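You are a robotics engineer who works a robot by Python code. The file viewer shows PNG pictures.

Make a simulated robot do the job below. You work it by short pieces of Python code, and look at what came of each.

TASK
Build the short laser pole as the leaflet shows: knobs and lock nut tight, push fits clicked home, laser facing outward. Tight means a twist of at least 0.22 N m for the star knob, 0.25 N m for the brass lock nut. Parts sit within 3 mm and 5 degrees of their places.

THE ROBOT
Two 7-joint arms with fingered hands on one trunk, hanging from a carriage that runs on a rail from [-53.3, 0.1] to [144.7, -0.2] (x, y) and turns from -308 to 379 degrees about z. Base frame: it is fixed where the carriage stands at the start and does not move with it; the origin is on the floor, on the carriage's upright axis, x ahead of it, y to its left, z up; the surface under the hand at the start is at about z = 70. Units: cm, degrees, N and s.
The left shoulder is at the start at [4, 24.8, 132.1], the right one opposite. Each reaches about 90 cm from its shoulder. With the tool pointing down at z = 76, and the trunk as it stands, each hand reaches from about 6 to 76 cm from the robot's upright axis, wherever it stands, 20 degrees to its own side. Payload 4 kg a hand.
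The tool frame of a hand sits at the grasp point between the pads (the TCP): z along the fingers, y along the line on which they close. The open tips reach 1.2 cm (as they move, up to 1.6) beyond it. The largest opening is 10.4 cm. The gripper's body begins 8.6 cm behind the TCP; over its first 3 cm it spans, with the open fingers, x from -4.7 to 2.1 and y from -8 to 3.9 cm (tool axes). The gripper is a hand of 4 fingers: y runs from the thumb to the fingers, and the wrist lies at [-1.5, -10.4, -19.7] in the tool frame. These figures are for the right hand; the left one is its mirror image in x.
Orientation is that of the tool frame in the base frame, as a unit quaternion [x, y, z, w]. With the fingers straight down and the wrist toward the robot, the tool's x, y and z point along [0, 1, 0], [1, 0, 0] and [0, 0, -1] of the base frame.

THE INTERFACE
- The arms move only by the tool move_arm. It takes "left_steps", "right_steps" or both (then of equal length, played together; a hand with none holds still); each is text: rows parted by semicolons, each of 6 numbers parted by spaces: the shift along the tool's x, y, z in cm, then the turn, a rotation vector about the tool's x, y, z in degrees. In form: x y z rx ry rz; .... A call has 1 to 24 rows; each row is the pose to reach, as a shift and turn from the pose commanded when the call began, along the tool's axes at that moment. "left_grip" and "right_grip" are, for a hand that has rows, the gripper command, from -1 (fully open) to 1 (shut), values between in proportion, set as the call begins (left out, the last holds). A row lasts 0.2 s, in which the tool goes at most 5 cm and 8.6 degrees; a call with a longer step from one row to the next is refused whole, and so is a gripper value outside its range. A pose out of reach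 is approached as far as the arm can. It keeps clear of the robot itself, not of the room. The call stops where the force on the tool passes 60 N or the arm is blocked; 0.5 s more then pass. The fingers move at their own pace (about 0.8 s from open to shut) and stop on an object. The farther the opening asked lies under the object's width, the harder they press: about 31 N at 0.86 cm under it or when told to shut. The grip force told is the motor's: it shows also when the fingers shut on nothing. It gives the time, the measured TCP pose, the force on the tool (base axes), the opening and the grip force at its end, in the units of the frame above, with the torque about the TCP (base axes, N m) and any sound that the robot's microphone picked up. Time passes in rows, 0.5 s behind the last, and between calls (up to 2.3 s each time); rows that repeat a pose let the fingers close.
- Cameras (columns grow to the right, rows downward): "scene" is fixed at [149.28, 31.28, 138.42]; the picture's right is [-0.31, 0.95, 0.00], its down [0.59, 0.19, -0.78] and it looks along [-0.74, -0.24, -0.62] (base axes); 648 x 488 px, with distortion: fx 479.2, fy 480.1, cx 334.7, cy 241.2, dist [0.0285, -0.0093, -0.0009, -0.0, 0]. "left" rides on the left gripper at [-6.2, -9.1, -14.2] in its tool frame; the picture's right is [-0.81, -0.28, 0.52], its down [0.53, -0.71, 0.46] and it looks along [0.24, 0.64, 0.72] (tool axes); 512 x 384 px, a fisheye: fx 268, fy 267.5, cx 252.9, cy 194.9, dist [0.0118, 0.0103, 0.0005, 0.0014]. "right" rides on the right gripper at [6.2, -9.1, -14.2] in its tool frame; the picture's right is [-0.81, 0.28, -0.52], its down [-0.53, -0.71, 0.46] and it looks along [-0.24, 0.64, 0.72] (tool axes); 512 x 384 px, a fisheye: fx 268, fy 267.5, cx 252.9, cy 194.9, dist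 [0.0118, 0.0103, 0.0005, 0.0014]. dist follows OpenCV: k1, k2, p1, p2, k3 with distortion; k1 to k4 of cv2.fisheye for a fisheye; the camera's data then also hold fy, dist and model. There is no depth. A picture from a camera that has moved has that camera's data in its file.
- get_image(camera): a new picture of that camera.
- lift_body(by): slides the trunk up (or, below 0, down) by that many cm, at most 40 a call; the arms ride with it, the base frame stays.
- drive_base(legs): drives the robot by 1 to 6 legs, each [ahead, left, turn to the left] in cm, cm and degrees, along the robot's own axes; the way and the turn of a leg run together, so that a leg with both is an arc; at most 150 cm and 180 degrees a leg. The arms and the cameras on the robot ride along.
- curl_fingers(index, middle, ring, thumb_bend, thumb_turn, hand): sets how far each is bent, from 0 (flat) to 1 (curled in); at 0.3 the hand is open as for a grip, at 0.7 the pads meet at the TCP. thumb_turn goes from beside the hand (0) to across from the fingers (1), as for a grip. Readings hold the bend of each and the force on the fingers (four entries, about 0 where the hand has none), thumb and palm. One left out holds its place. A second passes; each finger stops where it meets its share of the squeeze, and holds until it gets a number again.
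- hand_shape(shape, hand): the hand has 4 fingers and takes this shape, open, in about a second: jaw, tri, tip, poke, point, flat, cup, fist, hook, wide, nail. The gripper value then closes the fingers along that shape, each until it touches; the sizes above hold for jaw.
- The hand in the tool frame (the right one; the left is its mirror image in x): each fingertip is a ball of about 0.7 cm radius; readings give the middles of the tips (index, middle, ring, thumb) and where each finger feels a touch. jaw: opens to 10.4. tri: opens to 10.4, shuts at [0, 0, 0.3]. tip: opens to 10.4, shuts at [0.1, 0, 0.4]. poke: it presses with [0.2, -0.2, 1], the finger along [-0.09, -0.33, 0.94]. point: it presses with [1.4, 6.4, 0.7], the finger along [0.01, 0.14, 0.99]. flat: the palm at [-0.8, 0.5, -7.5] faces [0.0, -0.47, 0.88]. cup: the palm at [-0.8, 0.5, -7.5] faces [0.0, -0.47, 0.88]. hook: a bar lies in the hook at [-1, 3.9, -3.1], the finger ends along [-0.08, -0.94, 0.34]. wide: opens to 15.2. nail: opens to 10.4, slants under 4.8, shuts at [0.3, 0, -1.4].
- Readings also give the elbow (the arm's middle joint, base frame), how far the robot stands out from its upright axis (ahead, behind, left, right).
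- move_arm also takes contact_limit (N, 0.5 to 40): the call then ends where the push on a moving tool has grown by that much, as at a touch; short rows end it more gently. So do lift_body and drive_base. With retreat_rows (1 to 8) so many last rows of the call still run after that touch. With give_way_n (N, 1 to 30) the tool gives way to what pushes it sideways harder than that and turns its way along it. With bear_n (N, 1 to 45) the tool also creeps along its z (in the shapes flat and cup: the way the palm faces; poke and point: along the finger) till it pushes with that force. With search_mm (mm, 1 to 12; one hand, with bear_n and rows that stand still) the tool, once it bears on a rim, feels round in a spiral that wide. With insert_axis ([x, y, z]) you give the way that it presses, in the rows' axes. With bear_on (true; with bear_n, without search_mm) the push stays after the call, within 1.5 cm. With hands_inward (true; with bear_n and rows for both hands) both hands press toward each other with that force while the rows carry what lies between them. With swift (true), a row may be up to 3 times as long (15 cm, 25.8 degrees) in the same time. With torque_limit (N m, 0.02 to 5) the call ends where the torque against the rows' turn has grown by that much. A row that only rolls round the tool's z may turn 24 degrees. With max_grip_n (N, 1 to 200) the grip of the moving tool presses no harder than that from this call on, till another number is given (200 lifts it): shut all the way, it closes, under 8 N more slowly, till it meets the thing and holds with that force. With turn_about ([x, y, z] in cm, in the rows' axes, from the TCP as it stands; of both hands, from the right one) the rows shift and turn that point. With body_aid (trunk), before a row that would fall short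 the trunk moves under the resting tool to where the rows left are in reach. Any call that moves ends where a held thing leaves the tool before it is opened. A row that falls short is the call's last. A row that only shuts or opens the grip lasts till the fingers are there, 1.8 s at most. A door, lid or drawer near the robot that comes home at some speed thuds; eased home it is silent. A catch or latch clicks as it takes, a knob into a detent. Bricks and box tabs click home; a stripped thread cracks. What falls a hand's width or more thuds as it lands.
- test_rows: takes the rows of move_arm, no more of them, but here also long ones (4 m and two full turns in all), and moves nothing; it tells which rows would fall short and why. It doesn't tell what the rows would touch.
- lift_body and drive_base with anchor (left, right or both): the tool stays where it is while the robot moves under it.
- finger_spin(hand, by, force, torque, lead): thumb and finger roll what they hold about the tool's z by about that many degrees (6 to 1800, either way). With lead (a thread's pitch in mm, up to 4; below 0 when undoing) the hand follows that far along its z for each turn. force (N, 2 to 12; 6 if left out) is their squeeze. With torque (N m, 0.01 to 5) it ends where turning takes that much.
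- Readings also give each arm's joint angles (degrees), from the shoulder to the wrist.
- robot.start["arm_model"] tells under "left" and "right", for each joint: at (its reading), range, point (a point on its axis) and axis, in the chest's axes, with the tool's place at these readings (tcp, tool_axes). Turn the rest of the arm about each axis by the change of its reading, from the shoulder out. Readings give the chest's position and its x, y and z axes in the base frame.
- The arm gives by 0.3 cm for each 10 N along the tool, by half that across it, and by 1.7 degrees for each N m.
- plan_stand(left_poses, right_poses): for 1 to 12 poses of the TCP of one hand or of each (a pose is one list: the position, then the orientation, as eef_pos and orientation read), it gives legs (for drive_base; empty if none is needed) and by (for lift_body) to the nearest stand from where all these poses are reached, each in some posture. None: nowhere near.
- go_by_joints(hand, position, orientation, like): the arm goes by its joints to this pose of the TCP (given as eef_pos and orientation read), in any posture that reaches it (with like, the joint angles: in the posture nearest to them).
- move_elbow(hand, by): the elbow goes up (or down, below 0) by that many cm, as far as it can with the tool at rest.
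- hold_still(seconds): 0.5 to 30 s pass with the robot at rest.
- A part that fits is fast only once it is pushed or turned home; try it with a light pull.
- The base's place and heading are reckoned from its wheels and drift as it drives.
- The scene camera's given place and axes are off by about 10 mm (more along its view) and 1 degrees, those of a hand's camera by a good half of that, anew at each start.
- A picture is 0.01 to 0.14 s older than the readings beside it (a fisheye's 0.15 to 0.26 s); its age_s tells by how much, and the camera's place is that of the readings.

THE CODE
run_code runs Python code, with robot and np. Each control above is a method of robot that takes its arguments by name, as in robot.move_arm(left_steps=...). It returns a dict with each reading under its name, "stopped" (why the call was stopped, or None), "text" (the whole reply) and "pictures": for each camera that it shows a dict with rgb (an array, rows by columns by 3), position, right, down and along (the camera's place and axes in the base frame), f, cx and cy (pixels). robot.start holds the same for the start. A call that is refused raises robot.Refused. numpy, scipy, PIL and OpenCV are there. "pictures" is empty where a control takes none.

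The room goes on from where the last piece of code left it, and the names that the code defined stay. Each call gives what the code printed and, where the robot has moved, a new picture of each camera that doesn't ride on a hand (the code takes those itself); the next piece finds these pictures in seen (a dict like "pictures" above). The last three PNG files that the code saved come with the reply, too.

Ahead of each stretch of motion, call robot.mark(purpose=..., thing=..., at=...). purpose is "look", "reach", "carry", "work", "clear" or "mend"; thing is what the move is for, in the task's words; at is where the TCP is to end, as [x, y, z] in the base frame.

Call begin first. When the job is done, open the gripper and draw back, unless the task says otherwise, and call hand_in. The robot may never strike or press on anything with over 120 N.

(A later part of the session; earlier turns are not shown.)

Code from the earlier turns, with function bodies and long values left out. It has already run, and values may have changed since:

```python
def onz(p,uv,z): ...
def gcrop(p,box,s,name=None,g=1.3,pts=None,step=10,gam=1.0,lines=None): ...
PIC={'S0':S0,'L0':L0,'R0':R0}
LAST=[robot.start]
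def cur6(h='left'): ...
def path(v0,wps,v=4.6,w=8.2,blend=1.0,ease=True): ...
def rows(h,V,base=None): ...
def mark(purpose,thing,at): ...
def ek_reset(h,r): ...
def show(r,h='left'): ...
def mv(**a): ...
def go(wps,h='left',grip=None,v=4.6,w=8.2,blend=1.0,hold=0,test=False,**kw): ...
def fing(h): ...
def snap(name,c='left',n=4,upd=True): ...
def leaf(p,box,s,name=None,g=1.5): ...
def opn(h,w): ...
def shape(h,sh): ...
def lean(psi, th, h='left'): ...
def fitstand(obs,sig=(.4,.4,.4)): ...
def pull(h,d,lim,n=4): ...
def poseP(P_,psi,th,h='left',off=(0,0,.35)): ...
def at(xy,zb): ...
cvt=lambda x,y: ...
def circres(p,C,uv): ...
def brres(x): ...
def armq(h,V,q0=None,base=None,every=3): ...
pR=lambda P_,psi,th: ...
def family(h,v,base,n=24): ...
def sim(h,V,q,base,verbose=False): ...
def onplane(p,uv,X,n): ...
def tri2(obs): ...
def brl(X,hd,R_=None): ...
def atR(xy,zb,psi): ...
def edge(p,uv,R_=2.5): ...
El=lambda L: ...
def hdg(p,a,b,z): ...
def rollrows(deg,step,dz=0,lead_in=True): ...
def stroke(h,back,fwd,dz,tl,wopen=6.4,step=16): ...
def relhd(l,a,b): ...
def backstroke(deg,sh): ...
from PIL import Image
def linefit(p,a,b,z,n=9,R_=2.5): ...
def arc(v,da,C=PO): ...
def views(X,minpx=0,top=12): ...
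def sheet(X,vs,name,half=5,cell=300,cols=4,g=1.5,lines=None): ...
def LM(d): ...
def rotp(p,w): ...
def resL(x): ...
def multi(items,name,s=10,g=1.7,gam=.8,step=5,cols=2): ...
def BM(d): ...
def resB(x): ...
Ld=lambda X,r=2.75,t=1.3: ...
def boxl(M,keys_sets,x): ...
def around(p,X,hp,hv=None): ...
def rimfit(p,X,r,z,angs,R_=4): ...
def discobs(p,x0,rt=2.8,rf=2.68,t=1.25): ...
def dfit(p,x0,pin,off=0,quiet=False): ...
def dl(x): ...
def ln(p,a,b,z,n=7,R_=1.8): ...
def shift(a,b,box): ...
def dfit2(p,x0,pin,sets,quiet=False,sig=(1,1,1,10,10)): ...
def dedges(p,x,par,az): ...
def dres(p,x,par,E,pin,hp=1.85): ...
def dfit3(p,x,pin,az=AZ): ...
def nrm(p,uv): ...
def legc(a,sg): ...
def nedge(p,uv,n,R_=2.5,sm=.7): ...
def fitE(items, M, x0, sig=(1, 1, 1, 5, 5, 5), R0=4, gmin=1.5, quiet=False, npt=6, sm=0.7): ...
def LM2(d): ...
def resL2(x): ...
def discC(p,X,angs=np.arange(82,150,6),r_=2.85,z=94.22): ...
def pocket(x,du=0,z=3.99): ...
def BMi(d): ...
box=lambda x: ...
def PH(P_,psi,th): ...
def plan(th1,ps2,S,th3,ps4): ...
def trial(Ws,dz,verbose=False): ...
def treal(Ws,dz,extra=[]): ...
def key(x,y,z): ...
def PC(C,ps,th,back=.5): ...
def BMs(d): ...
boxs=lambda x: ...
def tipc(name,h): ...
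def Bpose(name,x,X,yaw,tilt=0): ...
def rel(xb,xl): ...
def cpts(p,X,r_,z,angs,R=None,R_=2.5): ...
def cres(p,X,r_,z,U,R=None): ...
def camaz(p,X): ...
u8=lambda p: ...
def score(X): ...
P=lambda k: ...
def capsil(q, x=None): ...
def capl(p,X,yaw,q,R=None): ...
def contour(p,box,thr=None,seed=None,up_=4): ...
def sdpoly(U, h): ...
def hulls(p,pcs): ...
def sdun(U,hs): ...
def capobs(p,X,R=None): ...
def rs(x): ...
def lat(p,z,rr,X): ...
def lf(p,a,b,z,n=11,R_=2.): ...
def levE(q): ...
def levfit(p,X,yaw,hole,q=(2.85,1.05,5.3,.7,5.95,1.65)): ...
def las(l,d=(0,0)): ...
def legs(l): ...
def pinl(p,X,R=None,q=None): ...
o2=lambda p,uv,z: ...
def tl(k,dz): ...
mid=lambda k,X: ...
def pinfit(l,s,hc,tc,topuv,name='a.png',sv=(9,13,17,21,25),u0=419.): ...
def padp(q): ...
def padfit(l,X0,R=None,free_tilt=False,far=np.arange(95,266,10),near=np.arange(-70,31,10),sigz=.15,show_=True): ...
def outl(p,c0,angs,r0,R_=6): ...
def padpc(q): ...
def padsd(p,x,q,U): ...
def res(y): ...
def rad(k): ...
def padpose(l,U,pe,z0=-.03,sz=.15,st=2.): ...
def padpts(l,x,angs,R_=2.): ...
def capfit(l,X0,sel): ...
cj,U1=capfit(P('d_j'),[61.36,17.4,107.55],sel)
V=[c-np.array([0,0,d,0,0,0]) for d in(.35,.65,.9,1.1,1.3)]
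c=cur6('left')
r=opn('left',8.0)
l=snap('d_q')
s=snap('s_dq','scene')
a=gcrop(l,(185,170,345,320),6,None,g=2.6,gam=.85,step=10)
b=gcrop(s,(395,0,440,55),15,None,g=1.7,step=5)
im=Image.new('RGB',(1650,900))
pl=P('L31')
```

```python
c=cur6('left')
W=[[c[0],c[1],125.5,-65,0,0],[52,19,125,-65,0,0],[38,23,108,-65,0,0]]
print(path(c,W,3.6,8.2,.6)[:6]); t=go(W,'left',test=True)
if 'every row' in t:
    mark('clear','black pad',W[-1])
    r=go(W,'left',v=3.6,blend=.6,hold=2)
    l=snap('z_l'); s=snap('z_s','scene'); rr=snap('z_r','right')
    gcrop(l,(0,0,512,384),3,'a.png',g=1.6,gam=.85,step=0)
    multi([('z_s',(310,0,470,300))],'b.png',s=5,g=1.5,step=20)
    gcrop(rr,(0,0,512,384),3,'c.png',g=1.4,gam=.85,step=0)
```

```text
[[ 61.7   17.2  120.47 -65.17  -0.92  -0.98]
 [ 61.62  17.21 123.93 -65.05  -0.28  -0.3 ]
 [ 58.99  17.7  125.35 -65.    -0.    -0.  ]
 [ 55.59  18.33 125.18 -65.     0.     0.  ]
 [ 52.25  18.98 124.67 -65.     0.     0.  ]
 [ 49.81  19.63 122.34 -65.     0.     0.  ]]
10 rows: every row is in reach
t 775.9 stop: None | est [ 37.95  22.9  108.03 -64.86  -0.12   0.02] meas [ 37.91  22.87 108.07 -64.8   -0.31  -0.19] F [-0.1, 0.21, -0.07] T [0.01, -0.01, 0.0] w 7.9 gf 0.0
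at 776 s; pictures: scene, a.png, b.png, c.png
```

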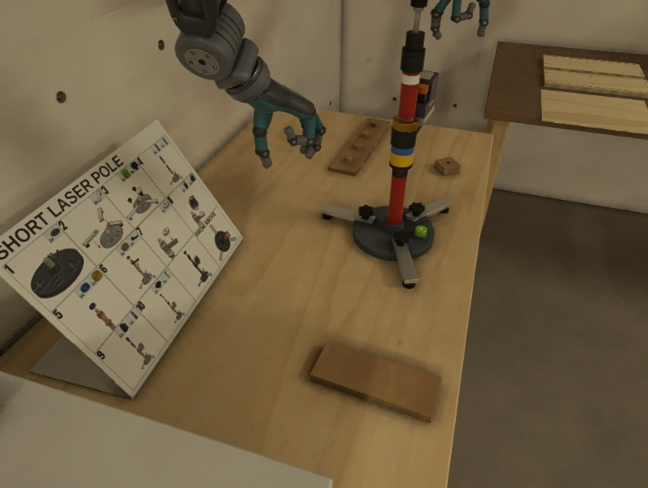

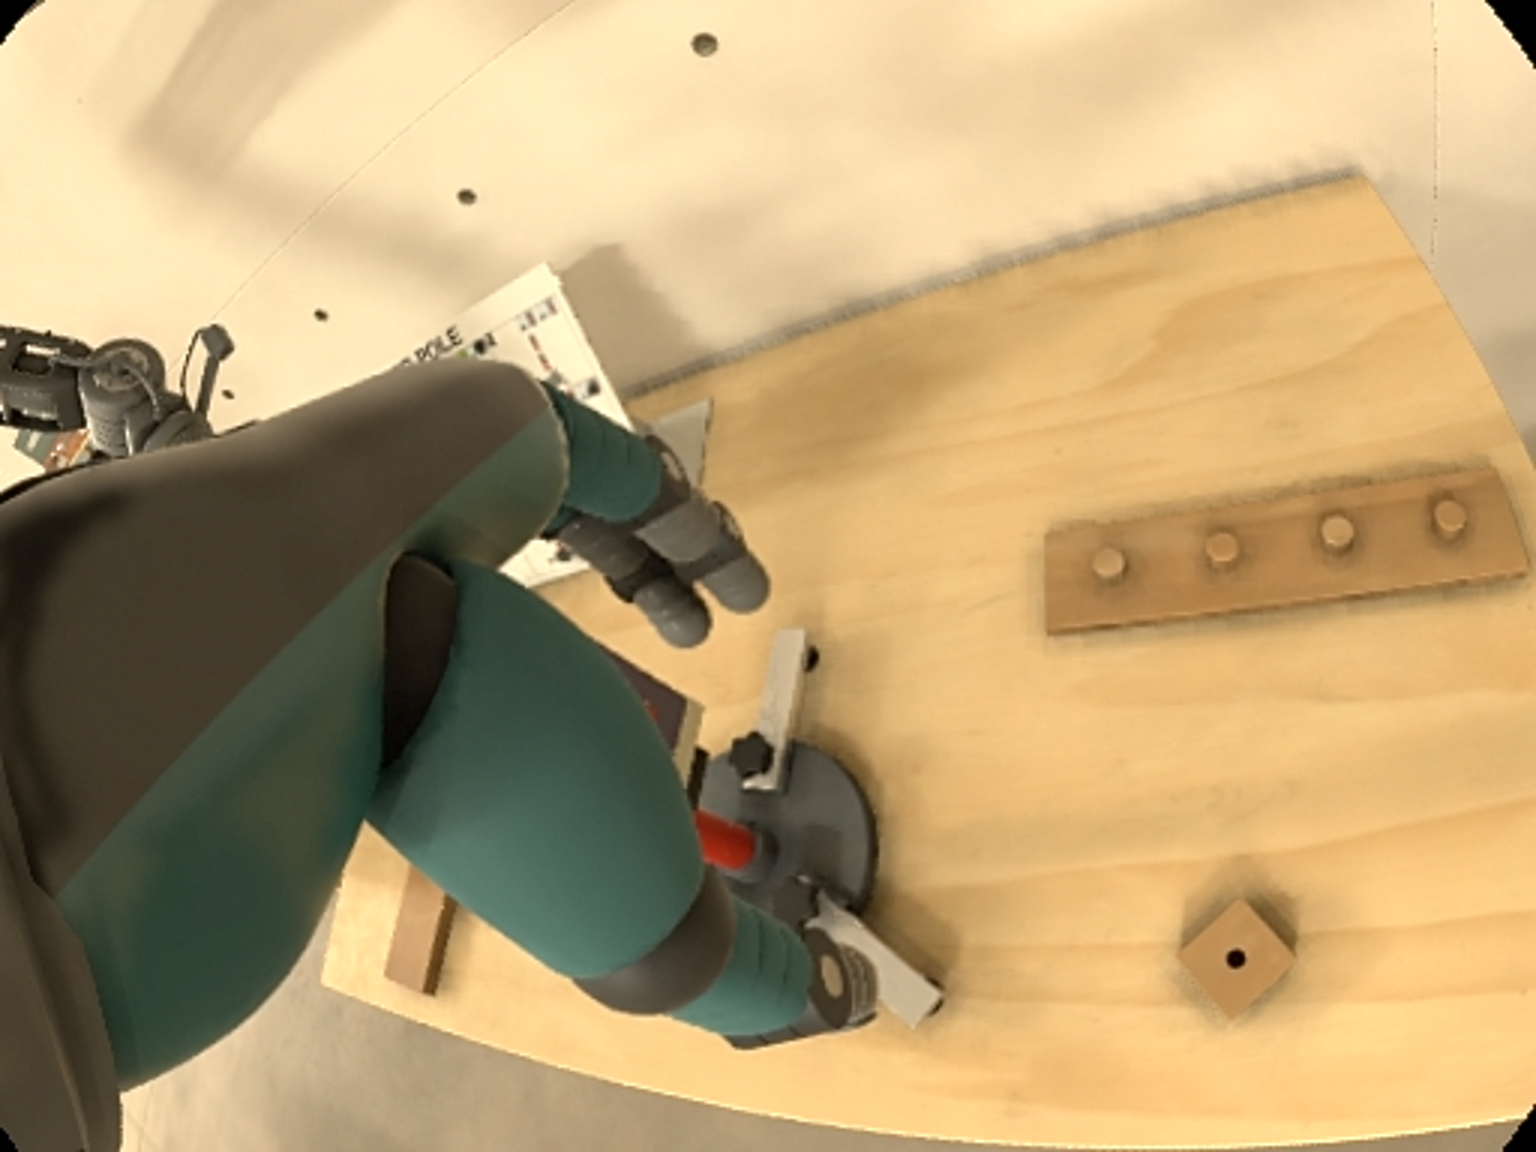

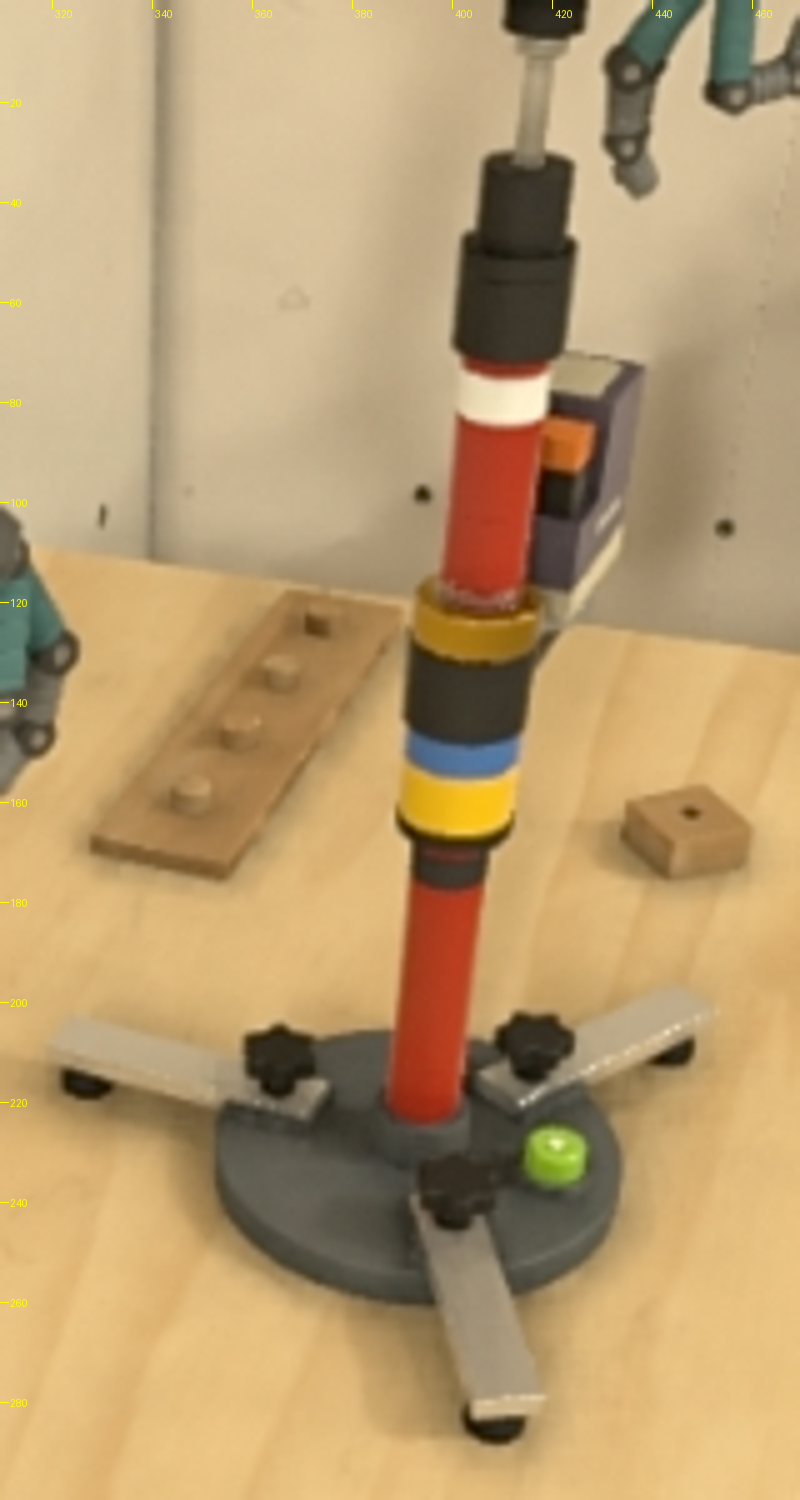

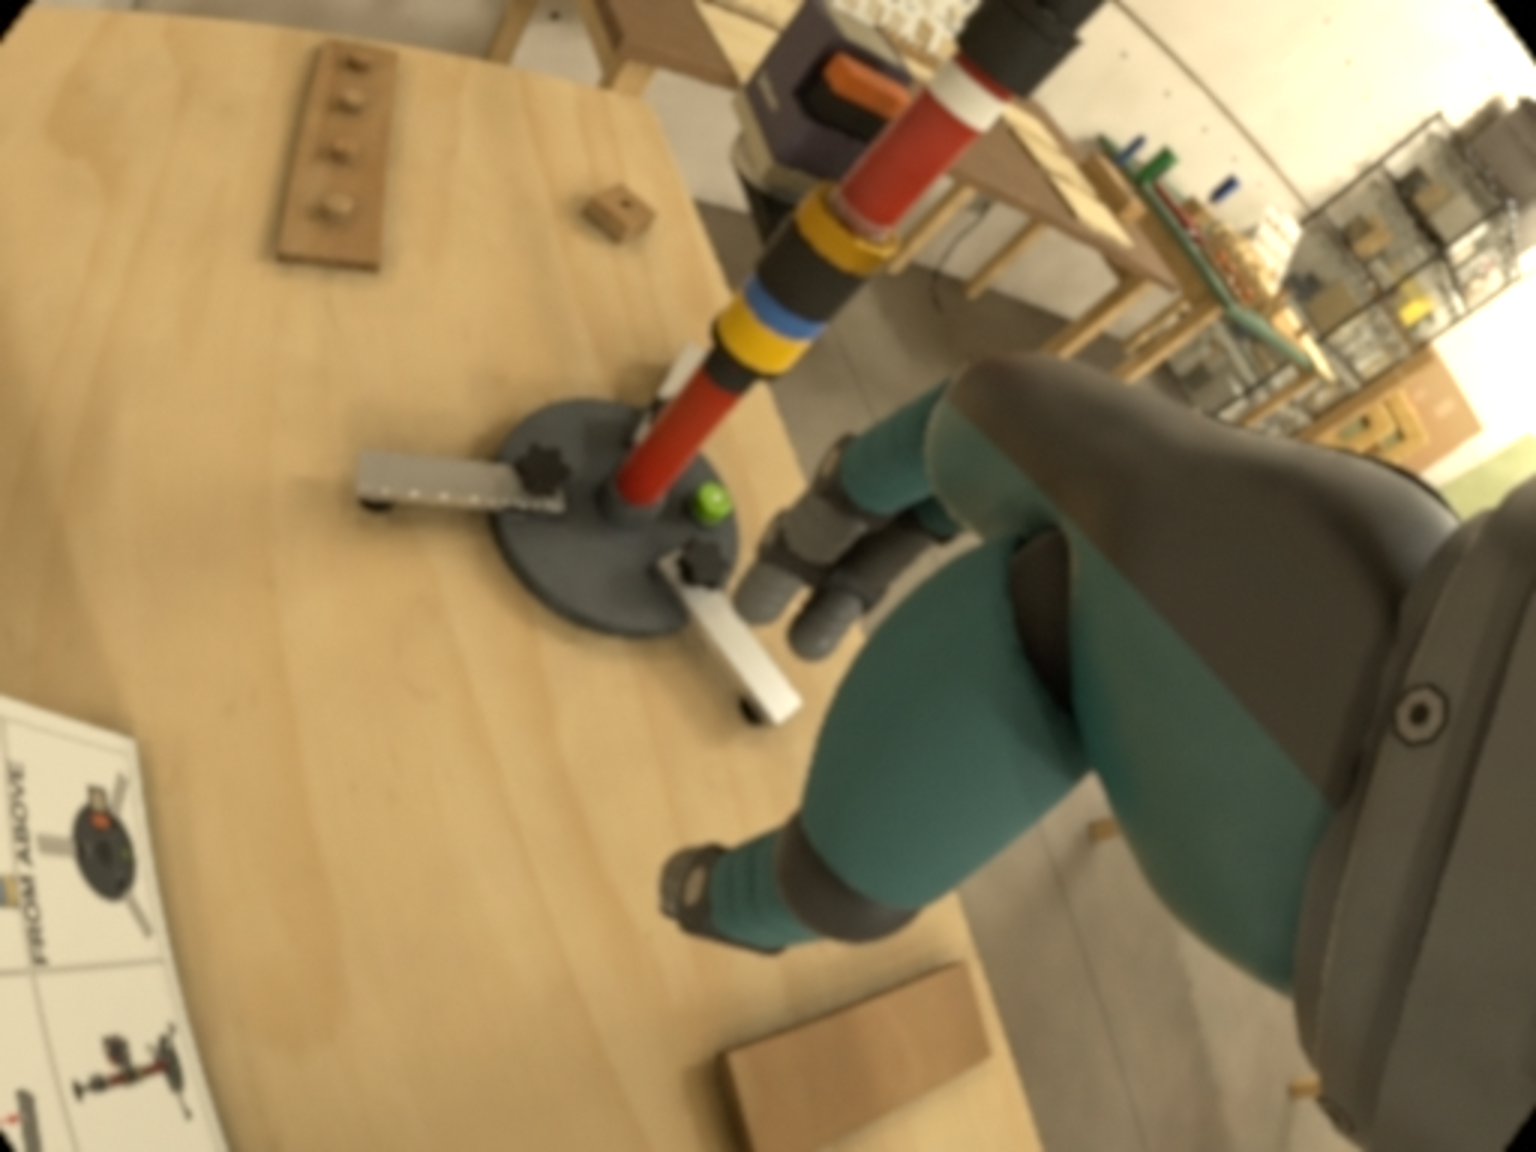

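```python
for k in('d_q','d_j'):
    q=P(k); print(k,'laser',las(q),'legs',legs(q))
q=P('d_j'); Hq=np.r_[cj[:2],113.8]
multi([('d_j',(305,265,365,315)),('d_q',(275,250,350,305))],'b.png',s=12,g=3.2)
s0=np.clip(robot.start['pictures']['scene']['rgb']*1.3,0,255).astype(np.uint8); s1=np.clip(s['rgb']*1.3,0,255).astype(np.uint8)
Image.fromarray(np.hstack([s0,s1])).resize((1814,683),Image.BICUBIC).save('a.png')
print('laser since top tube',shift(PIC['s_y'],PIC['z_s'],(421,66,442,125)),'pin since release',shift(PIC['s_dq'],PIC['z_s'],(406,0,429,28)))
print(LAST[0]['left_grip_width'],LAST[0]['right_grip_width'],LAST[0]['left_ft_force'],LAST[0]['right_ft_force'])
```

```text
d_q laser [173.39, 173.37, 173.31, 83.6, 83.55] legs [143.73, 143.56, 262.72, 23.32]
d_j laser [174.01, 173.86, 173.81, 84.18, 83.83] legs [143.78, 143.51, 263.76, 23.83]
laser since top tube [ 0.12 -0.04] pin since release [0.01 0.  ]
7.9 5.59 [0.3, -0.1, 0.5] [0.1, 0.2, -0.8]
at 776 s; pictures: b.png, a.png
```

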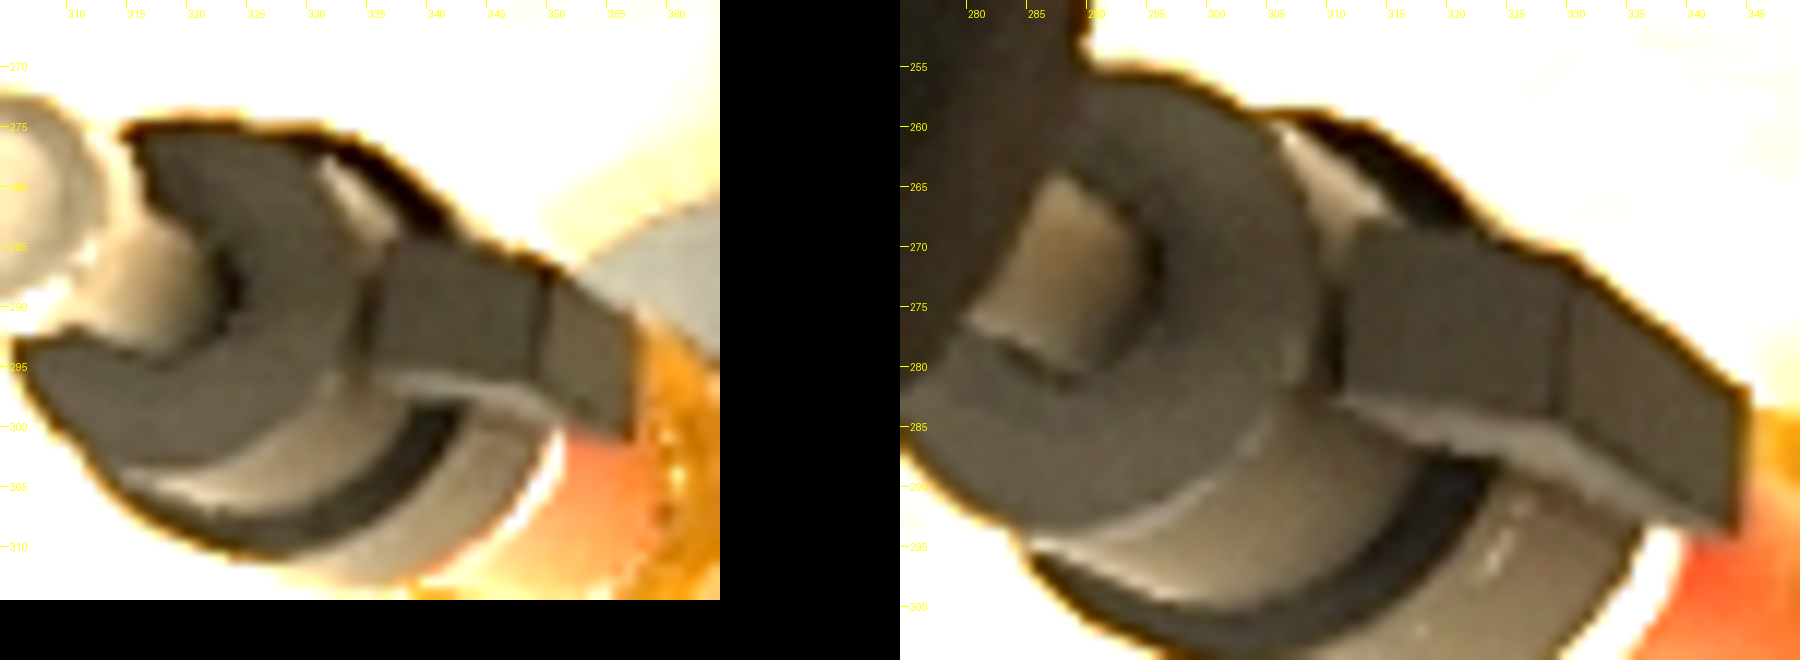

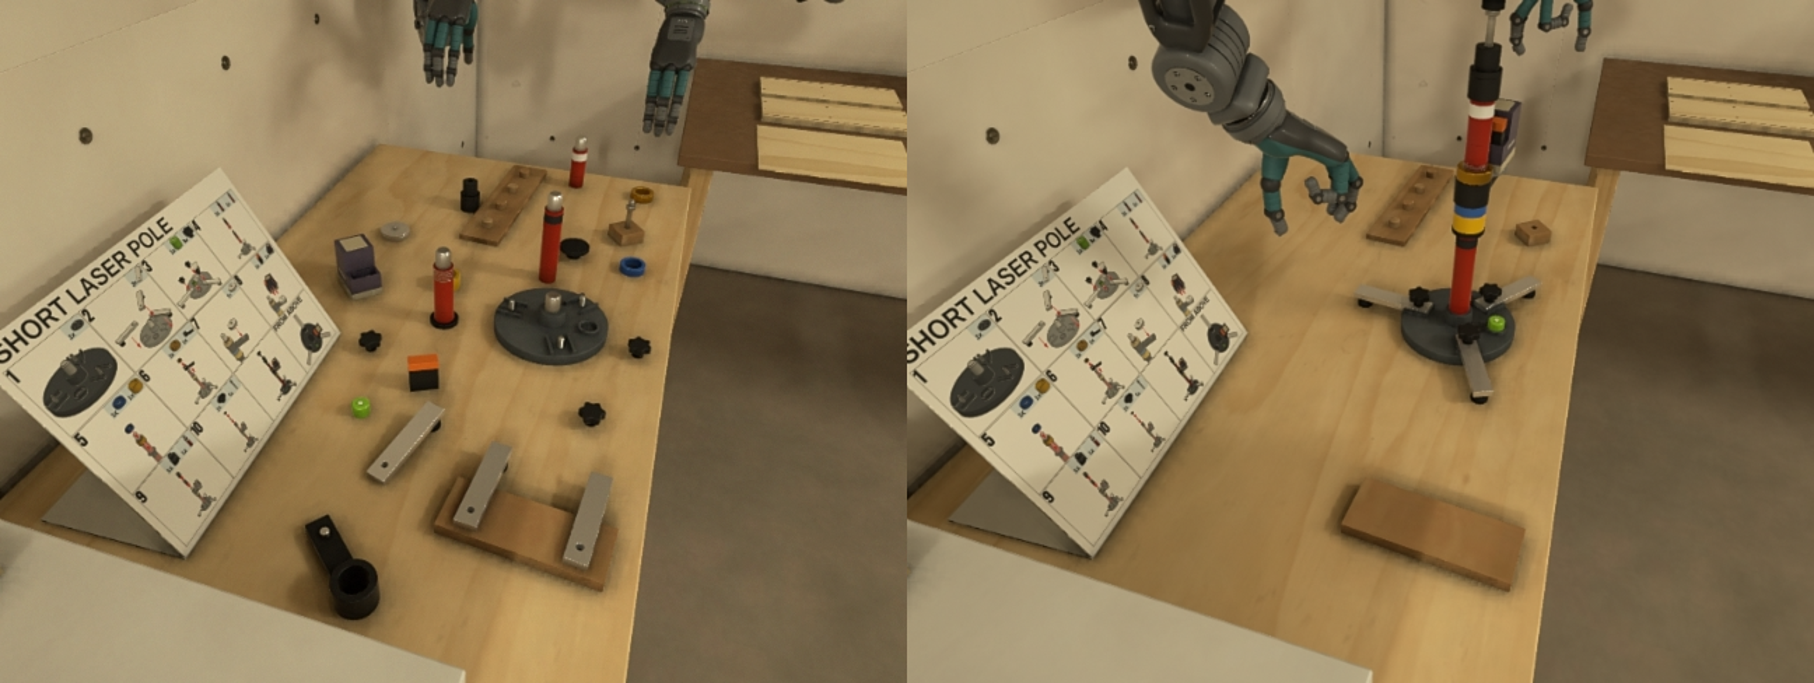

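```python
for k,X0,E1,E2 in(('d_q',[61.45,17.35,107.55],[(330.5,270.7),(329,285.2)],[(345.5,282),(344.3,294.3)]),('d_j',cj,[(350.3,286.3),(349,297.7)],[(357.7,290.7),(357,301.3)])):
    q=P(k); cc,_=capfit(q,X0,np.r_[np.arange(58,171,8),np.arange(-115,-62,8)])
    for uv,z in((E1,5.4),(E2,.9)):
        E_=onz(q,np.array(uv),107.55+z); m=E_.mean(0)-cc; print(k,round(np.degrees(np.arctan2(m[1],m[0]))%360,1),round(np.linalg.norm(m[:2]),2))
```

```text
cap [61.42 17.27] [0.02 0.01] [-0.3 -0.1 -0.1 -0.2 -0.2 -0.2 -0.2 -0.3 -0.1 -0.1  0.1  0.2  0.7  0.3  0.  -0.3 -0.2  0.1  0.4 -0.5 -0.3 -0.5]
d_q 173.3 2.9
d_q 174.7 2.9
cap [61.41 17.36] [0.02 0.01] [-0.2 -0.2 -0.  -0.2 -0.5 -0.1 -0.1 -0.2 -0.2 -0.1 -0.1 -0.   0.3  0.2  0.1 -0.3 -0.1  0.1 -0.1 -0.4 -0.3 -0.4]
d_j 172.5 2.96
d_j 176.4 2.9
at 776 s; pictures: none, as the robot has not moved
```

Request:
hand_in()

```text
Handed in.
```

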